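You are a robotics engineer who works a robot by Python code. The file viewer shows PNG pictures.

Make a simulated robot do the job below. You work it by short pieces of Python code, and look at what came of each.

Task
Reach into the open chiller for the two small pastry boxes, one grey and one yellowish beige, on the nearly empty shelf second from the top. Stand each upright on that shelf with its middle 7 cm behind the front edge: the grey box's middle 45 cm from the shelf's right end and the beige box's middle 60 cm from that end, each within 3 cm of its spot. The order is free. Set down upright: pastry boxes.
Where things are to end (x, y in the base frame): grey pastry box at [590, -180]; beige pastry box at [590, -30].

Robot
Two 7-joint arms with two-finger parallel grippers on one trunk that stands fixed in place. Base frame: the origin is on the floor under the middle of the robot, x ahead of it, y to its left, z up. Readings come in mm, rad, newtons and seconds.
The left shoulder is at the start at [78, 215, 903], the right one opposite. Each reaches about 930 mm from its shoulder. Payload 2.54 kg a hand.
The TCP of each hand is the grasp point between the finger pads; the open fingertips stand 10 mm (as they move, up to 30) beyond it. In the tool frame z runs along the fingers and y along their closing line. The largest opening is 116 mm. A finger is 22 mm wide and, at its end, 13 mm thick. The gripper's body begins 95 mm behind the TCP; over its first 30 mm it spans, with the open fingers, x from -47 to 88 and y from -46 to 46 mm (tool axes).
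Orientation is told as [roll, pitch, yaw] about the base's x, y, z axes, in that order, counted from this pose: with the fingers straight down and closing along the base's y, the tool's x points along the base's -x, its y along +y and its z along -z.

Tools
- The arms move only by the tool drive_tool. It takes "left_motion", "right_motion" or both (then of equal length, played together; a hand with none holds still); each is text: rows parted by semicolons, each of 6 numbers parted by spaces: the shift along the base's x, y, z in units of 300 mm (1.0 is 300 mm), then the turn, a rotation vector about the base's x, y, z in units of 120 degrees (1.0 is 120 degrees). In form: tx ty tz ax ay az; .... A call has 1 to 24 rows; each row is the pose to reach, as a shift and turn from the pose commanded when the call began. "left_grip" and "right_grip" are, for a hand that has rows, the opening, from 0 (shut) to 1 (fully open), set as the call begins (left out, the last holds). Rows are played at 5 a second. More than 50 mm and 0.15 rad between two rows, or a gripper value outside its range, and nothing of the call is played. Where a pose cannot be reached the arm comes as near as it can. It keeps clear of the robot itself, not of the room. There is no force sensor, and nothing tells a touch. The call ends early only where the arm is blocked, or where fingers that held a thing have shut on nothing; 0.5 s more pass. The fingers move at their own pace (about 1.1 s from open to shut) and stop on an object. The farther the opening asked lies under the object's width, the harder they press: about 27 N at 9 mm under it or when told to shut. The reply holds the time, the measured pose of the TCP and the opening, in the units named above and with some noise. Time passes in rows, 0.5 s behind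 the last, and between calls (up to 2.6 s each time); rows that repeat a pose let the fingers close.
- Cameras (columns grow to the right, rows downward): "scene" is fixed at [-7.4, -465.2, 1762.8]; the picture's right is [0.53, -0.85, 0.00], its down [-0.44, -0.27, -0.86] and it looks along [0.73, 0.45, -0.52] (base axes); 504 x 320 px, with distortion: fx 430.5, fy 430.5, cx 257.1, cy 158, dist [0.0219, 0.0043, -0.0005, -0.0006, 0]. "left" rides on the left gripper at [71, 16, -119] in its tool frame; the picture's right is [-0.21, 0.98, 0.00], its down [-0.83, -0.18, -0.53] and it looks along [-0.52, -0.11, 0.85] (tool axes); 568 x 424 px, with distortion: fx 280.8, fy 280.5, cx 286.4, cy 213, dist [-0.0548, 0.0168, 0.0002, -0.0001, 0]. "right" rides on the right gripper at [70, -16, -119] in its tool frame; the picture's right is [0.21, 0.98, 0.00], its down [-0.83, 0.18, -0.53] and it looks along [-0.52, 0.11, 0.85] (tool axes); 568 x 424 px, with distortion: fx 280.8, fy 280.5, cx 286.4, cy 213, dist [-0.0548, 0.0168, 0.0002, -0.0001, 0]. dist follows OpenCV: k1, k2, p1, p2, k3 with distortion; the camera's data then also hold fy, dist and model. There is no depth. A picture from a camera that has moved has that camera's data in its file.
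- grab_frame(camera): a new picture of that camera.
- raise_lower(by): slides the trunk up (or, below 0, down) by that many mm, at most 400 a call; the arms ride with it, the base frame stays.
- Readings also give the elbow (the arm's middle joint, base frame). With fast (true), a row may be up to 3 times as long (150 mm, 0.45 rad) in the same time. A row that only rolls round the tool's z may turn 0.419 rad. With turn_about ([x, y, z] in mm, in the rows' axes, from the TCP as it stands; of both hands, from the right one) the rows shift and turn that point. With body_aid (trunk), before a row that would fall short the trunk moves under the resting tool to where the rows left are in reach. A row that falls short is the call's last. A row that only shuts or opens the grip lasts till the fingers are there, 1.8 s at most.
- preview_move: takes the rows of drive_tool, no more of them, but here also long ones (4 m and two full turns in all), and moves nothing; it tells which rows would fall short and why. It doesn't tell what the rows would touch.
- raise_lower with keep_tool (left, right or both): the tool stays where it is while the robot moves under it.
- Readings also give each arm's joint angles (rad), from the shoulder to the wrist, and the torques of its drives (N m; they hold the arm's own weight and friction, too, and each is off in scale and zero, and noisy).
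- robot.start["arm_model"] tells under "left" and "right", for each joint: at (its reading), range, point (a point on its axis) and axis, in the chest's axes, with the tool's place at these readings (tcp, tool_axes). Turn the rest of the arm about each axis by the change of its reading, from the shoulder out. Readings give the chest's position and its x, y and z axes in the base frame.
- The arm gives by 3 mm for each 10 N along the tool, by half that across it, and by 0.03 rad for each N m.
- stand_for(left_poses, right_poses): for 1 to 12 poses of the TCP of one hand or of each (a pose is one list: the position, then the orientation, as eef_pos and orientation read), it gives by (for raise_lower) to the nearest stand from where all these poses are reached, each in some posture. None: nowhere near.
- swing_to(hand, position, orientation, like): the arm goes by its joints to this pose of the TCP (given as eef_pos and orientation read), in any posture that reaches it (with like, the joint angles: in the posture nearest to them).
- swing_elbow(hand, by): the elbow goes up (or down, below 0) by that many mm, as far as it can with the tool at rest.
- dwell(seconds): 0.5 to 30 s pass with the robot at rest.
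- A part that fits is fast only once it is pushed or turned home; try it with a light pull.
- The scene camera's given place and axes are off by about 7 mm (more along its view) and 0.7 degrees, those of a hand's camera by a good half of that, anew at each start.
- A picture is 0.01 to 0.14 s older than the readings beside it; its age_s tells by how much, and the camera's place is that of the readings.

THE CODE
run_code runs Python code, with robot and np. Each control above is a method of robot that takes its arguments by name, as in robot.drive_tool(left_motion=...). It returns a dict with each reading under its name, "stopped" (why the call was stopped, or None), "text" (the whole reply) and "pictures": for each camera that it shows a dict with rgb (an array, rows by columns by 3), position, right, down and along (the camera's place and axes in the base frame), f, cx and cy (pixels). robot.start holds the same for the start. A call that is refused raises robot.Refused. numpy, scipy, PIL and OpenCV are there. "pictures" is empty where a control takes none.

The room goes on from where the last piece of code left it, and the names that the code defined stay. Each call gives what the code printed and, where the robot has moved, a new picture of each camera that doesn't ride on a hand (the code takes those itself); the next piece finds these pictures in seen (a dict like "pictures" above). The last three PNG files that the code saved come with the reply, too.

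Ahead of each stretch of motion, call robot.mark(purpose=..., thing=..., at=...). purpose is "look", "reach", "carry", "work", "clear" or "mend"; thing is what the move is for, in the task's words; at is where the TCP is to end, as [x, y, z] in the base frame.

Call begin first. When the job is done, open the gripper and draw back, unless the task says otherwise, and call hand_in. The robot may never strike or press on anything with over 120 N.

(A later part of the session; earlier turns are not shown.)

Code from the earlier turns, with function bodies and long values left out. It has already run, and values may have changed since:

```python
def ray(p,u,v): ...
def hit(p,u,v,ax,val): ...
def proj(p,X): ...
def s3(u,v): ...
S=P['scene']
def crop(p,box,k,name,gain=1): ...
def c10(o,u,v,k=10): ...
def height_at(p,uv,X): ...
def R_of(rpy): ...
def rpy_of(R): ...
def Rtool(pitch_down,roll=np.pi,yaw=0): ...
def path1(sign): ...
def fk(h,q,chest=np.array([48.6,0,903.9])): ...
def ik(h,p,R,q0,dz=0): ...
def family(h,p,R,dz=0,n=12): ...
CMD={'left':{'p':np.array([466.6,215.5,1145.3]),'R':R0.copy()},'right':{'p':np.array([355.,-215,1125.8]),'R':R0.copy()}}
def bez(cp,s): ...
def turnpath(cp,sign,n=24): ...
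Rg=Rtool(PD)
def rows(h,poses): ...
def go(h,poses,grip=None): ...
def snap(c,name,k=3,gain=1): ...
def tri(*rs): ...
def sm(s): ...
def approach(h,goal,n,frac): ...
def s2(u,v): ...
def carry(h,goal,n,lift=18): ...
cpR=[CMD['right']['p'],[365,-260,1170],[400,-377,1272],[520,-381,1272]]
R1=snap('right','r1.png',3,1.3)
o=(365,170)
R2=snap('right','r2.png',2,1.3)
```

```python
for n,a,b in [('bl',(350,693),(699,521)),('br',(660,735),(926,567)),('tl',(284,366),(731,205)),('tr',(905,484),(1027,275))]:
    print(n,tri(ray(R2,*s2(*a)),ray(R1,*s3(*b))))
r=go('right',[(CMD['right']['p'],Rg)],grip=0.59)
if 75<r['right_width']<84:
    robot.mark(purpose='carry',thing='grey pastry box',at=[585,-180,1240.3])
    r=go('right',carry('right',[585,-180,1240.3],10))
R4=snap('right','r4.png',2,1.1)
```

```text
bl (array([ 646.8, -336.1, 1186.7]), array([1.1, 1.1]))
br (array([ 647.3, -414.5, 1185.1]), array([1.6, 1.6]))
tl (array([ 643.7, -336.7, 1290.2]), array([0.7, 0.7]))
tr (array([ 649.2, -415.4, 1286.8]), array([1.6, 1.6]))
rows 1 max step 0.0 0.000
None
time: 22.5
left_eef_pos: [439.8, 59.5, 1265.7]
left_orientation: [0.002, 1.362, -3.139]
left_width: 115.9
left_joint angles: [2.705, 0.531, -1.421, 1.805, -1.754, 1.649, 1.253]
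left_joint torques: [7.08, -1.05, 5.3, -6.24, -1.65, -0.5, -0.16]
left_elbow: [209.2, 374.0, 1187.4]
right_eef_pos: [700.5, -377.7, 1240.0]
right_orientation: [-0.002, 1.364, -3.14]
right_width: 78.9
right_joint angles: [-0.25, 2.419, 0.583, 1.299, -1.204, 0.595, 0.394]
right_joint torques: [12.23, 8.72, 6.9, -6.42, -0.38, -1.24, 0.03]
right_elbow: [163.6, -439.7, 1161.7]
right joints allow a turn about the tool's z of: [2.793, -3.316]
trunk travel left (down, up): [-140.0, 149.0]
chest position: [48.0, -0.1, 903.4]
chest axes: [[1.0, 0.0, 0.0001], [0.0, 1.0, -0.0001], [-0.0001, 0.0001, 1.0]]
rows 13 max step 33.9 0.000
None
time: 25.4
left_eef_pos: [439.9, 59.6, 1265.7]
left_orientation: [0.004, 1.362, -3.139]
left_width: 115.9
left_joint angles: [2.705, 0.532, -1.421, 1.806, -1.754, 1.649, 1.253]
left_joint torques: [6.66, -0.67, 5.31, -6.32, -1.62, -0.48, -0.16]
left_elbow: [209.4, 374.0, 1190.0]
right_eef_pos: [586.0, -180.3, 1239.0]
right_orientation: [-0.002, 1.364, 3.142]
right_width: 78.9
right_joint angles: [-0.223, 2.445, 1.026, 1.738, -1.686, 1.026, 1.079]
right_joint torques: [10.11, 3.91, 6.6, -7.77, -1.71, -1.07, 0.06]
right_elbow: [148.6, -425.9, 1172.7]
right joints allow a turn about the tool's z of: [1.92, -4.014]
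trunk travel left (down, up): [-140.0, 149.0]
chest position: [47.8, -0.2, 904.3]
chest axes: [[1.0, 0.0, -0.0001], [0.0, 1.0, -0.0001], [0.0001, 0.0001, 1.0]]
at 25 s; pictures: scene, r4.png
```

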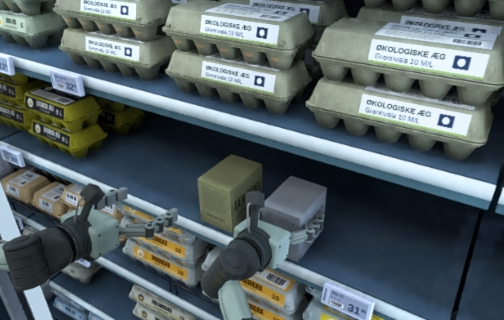

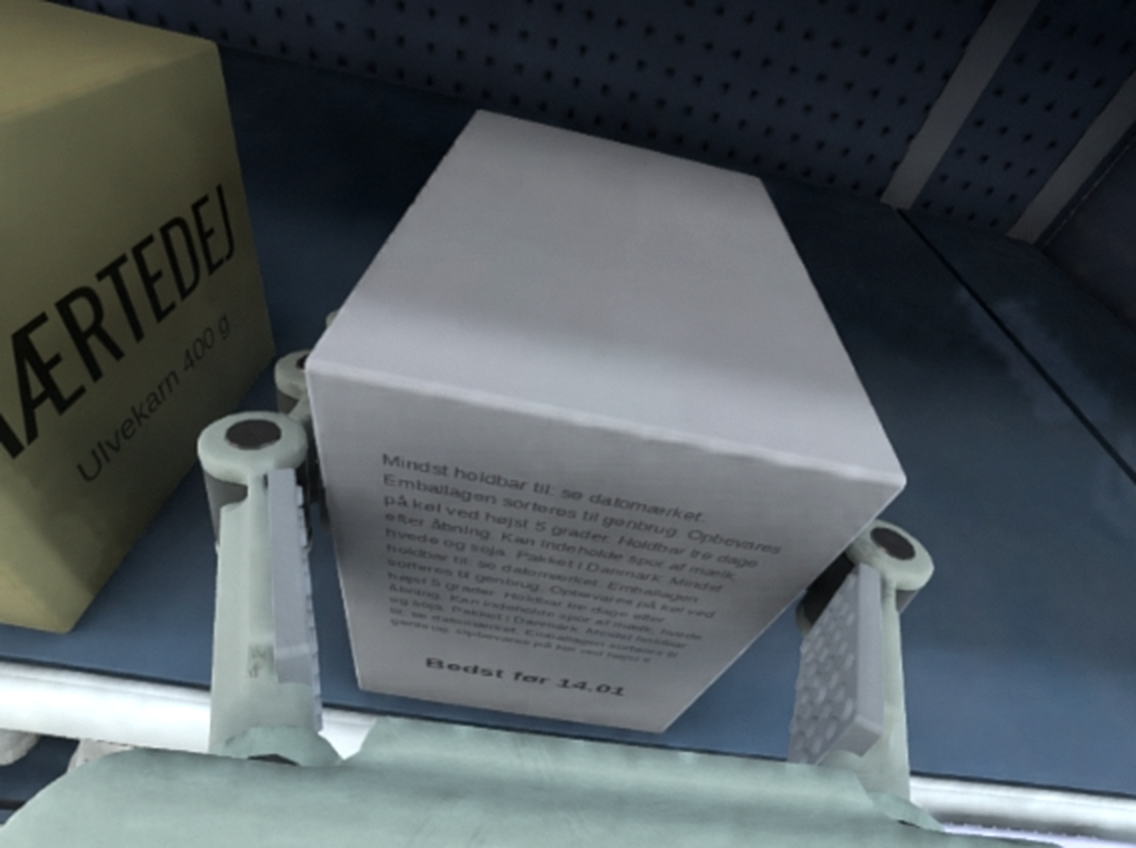

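```python
robot.mark(purpose='clear',thing='grey pastry box',at=[440,-185,1262])
p0=CMD['right']['p']
ps=[(p0,Rg)]*4+[(np.array(p,float),Rg) for p in ([573,-180,1242],[546,-180,1246],[512,-180,1251],[478,-181,1256],[452,-184,1260],[440,-185,1262])]
r=go('right',ps,grip=1.0)
R5=snap('right','r5.png',2,1.1)
S6=robot.grab_frame(camera='scene')['pictures']['scene'];crop(S6,(180,140,340,280),7,'a.png',1.3)
```

```text
rows 10 max step 34.4 0.000
None
time: 28.6
left_eef_pos: [439.8, 59.5, 1265.6]
left_orientation: [0.004, 1.362, -3.139]
left_width: 115.9
left_joint angles: [2.705, 0.532, -1.421, 1.805, -1.754, 1.649, 1.253]
left_joint torques: [7.19, -1.32, 5.28, -6.7, -1.59, -0.43, -0.22]
left_elbow: [209.3, 373.4, 1189.0]
right_eef_pos: [440.2, -184.9, 1261.1]
right_orientation: [-0.003, 1.367, -3.141]
right_width: 116.1
right_joint angles: [0.045, 2.321, 1.122, 1.923, -1.496, 1.265, 1.052]
right_joint torques: [4.72, 4.94, 4.06, -7.1, -1.24, -0.75, 0.04]
right_elbow: [75.8, -458.0, 1157.0]
right joints allow a turn about the tool's z of: [1.92, -4.014]
trunk travel left (down, up): [-140.0, 149.0]
chest position: [47.7, -0.3, 903.9]
chest axes: [[1.0, 0.0, 0.0001], [0.0, 1.0, 0.0], [-0.0001, 0.0, 1.0]]
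at 29 s; pictures: scene, r5.png, a.png
```

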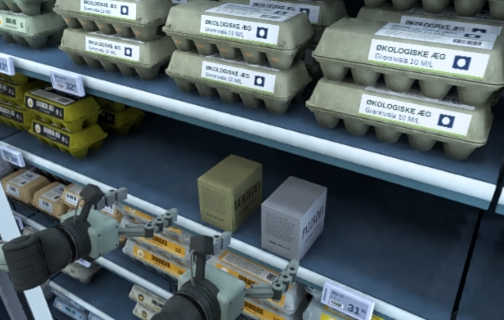

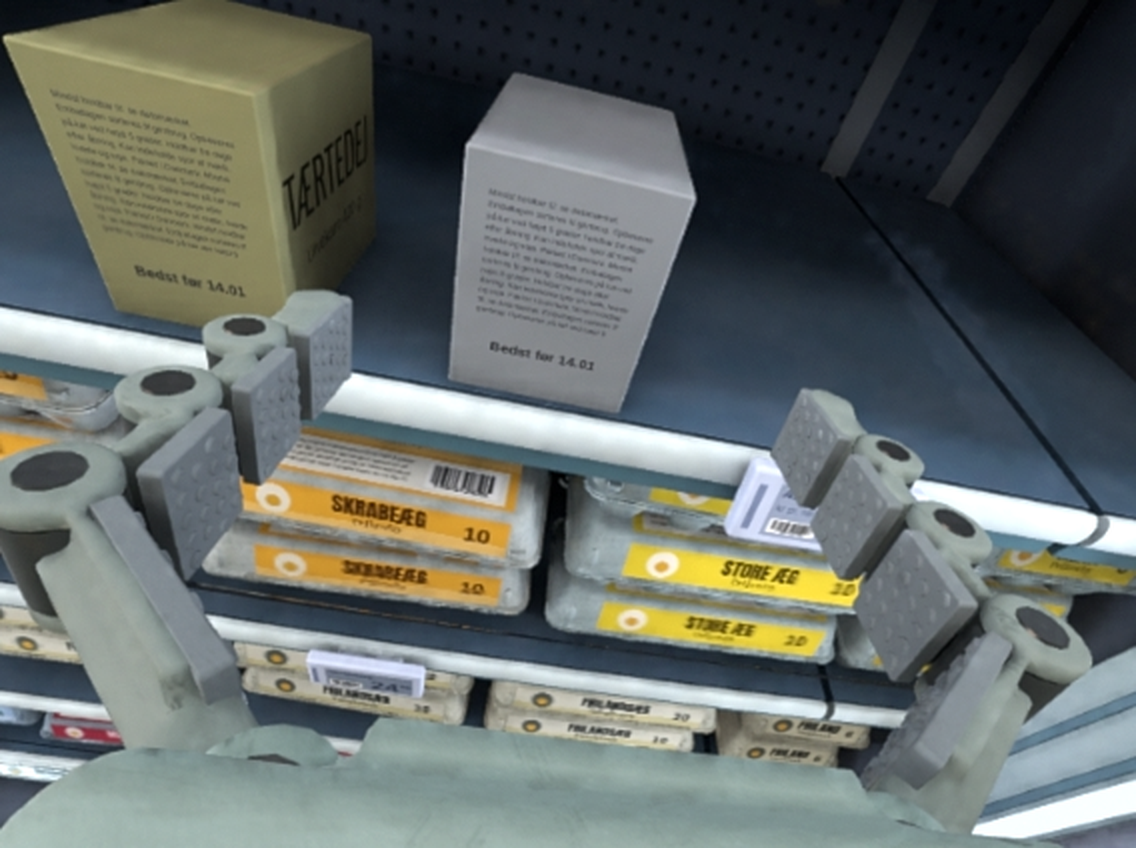

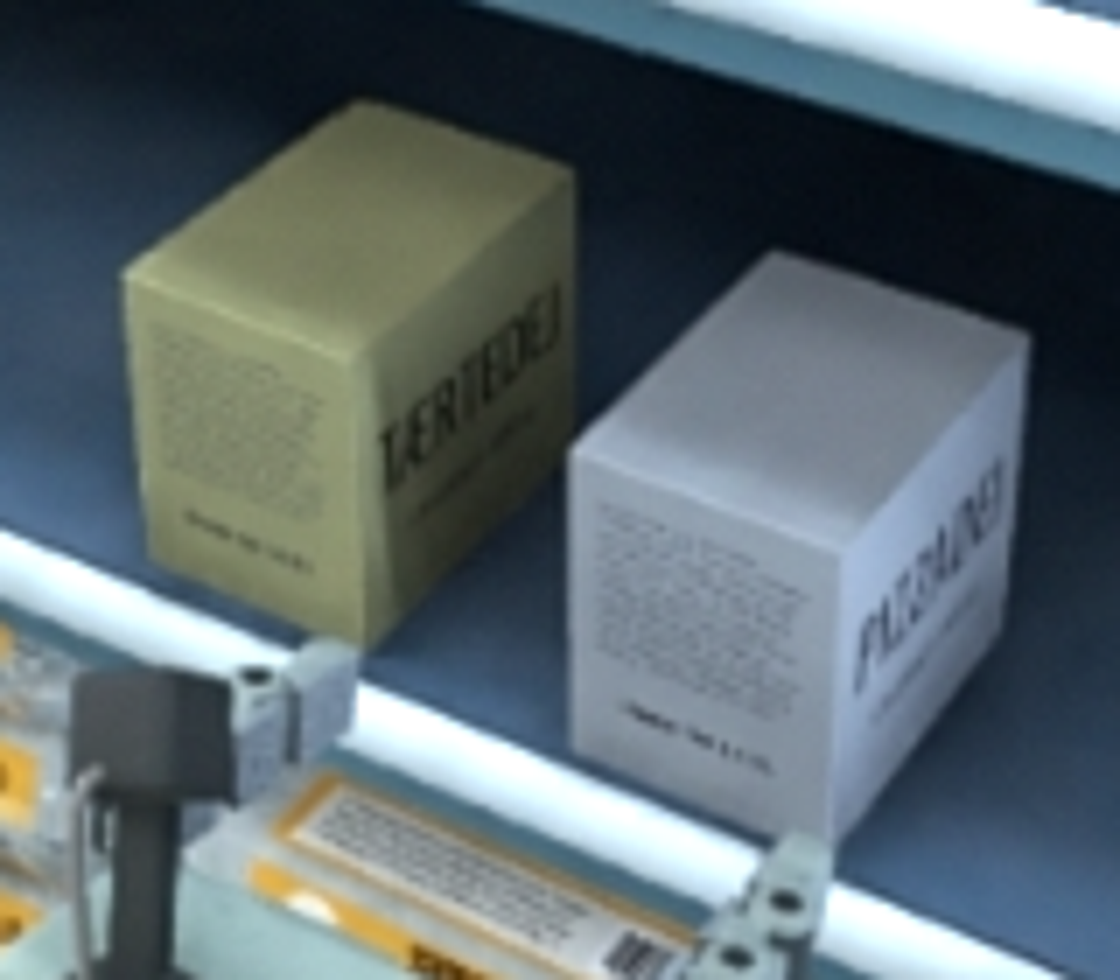

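```python
o=(180,140)
for name,prs in (('grey',[((570,450),(467,143)),((838,552),(696,198)),((1031,335),(674,112)),((775,250),(515,72))]),('beige',[((122,275),(3,36)),((577,168),(372,35))])):
    T=[tri(ray(S6,*c10(o,*a,k=7)),ray(R5,*s2(*b)))[0] for a,b in prs];print(name,np.array(T),np.mean(T,0))
```

```text
grey [[ 527.9 -141.  1287.7]
 [ 529.6 -218.5 1286.4]
 [ 640.6 -221.  1286.6]
 [ 638.7 -142.5 1287.5]] [ 584.2 -180.7 1287.1]
beige [[ 528.8    3.7 1289.2]
 [ 645.2  -73.1 1288. ]] [ 587.   -34.7 1288.6]
at 29 s; pictures: none, as the robot has not moved
```

Request:
hand_in()

```text
Handed in.
```

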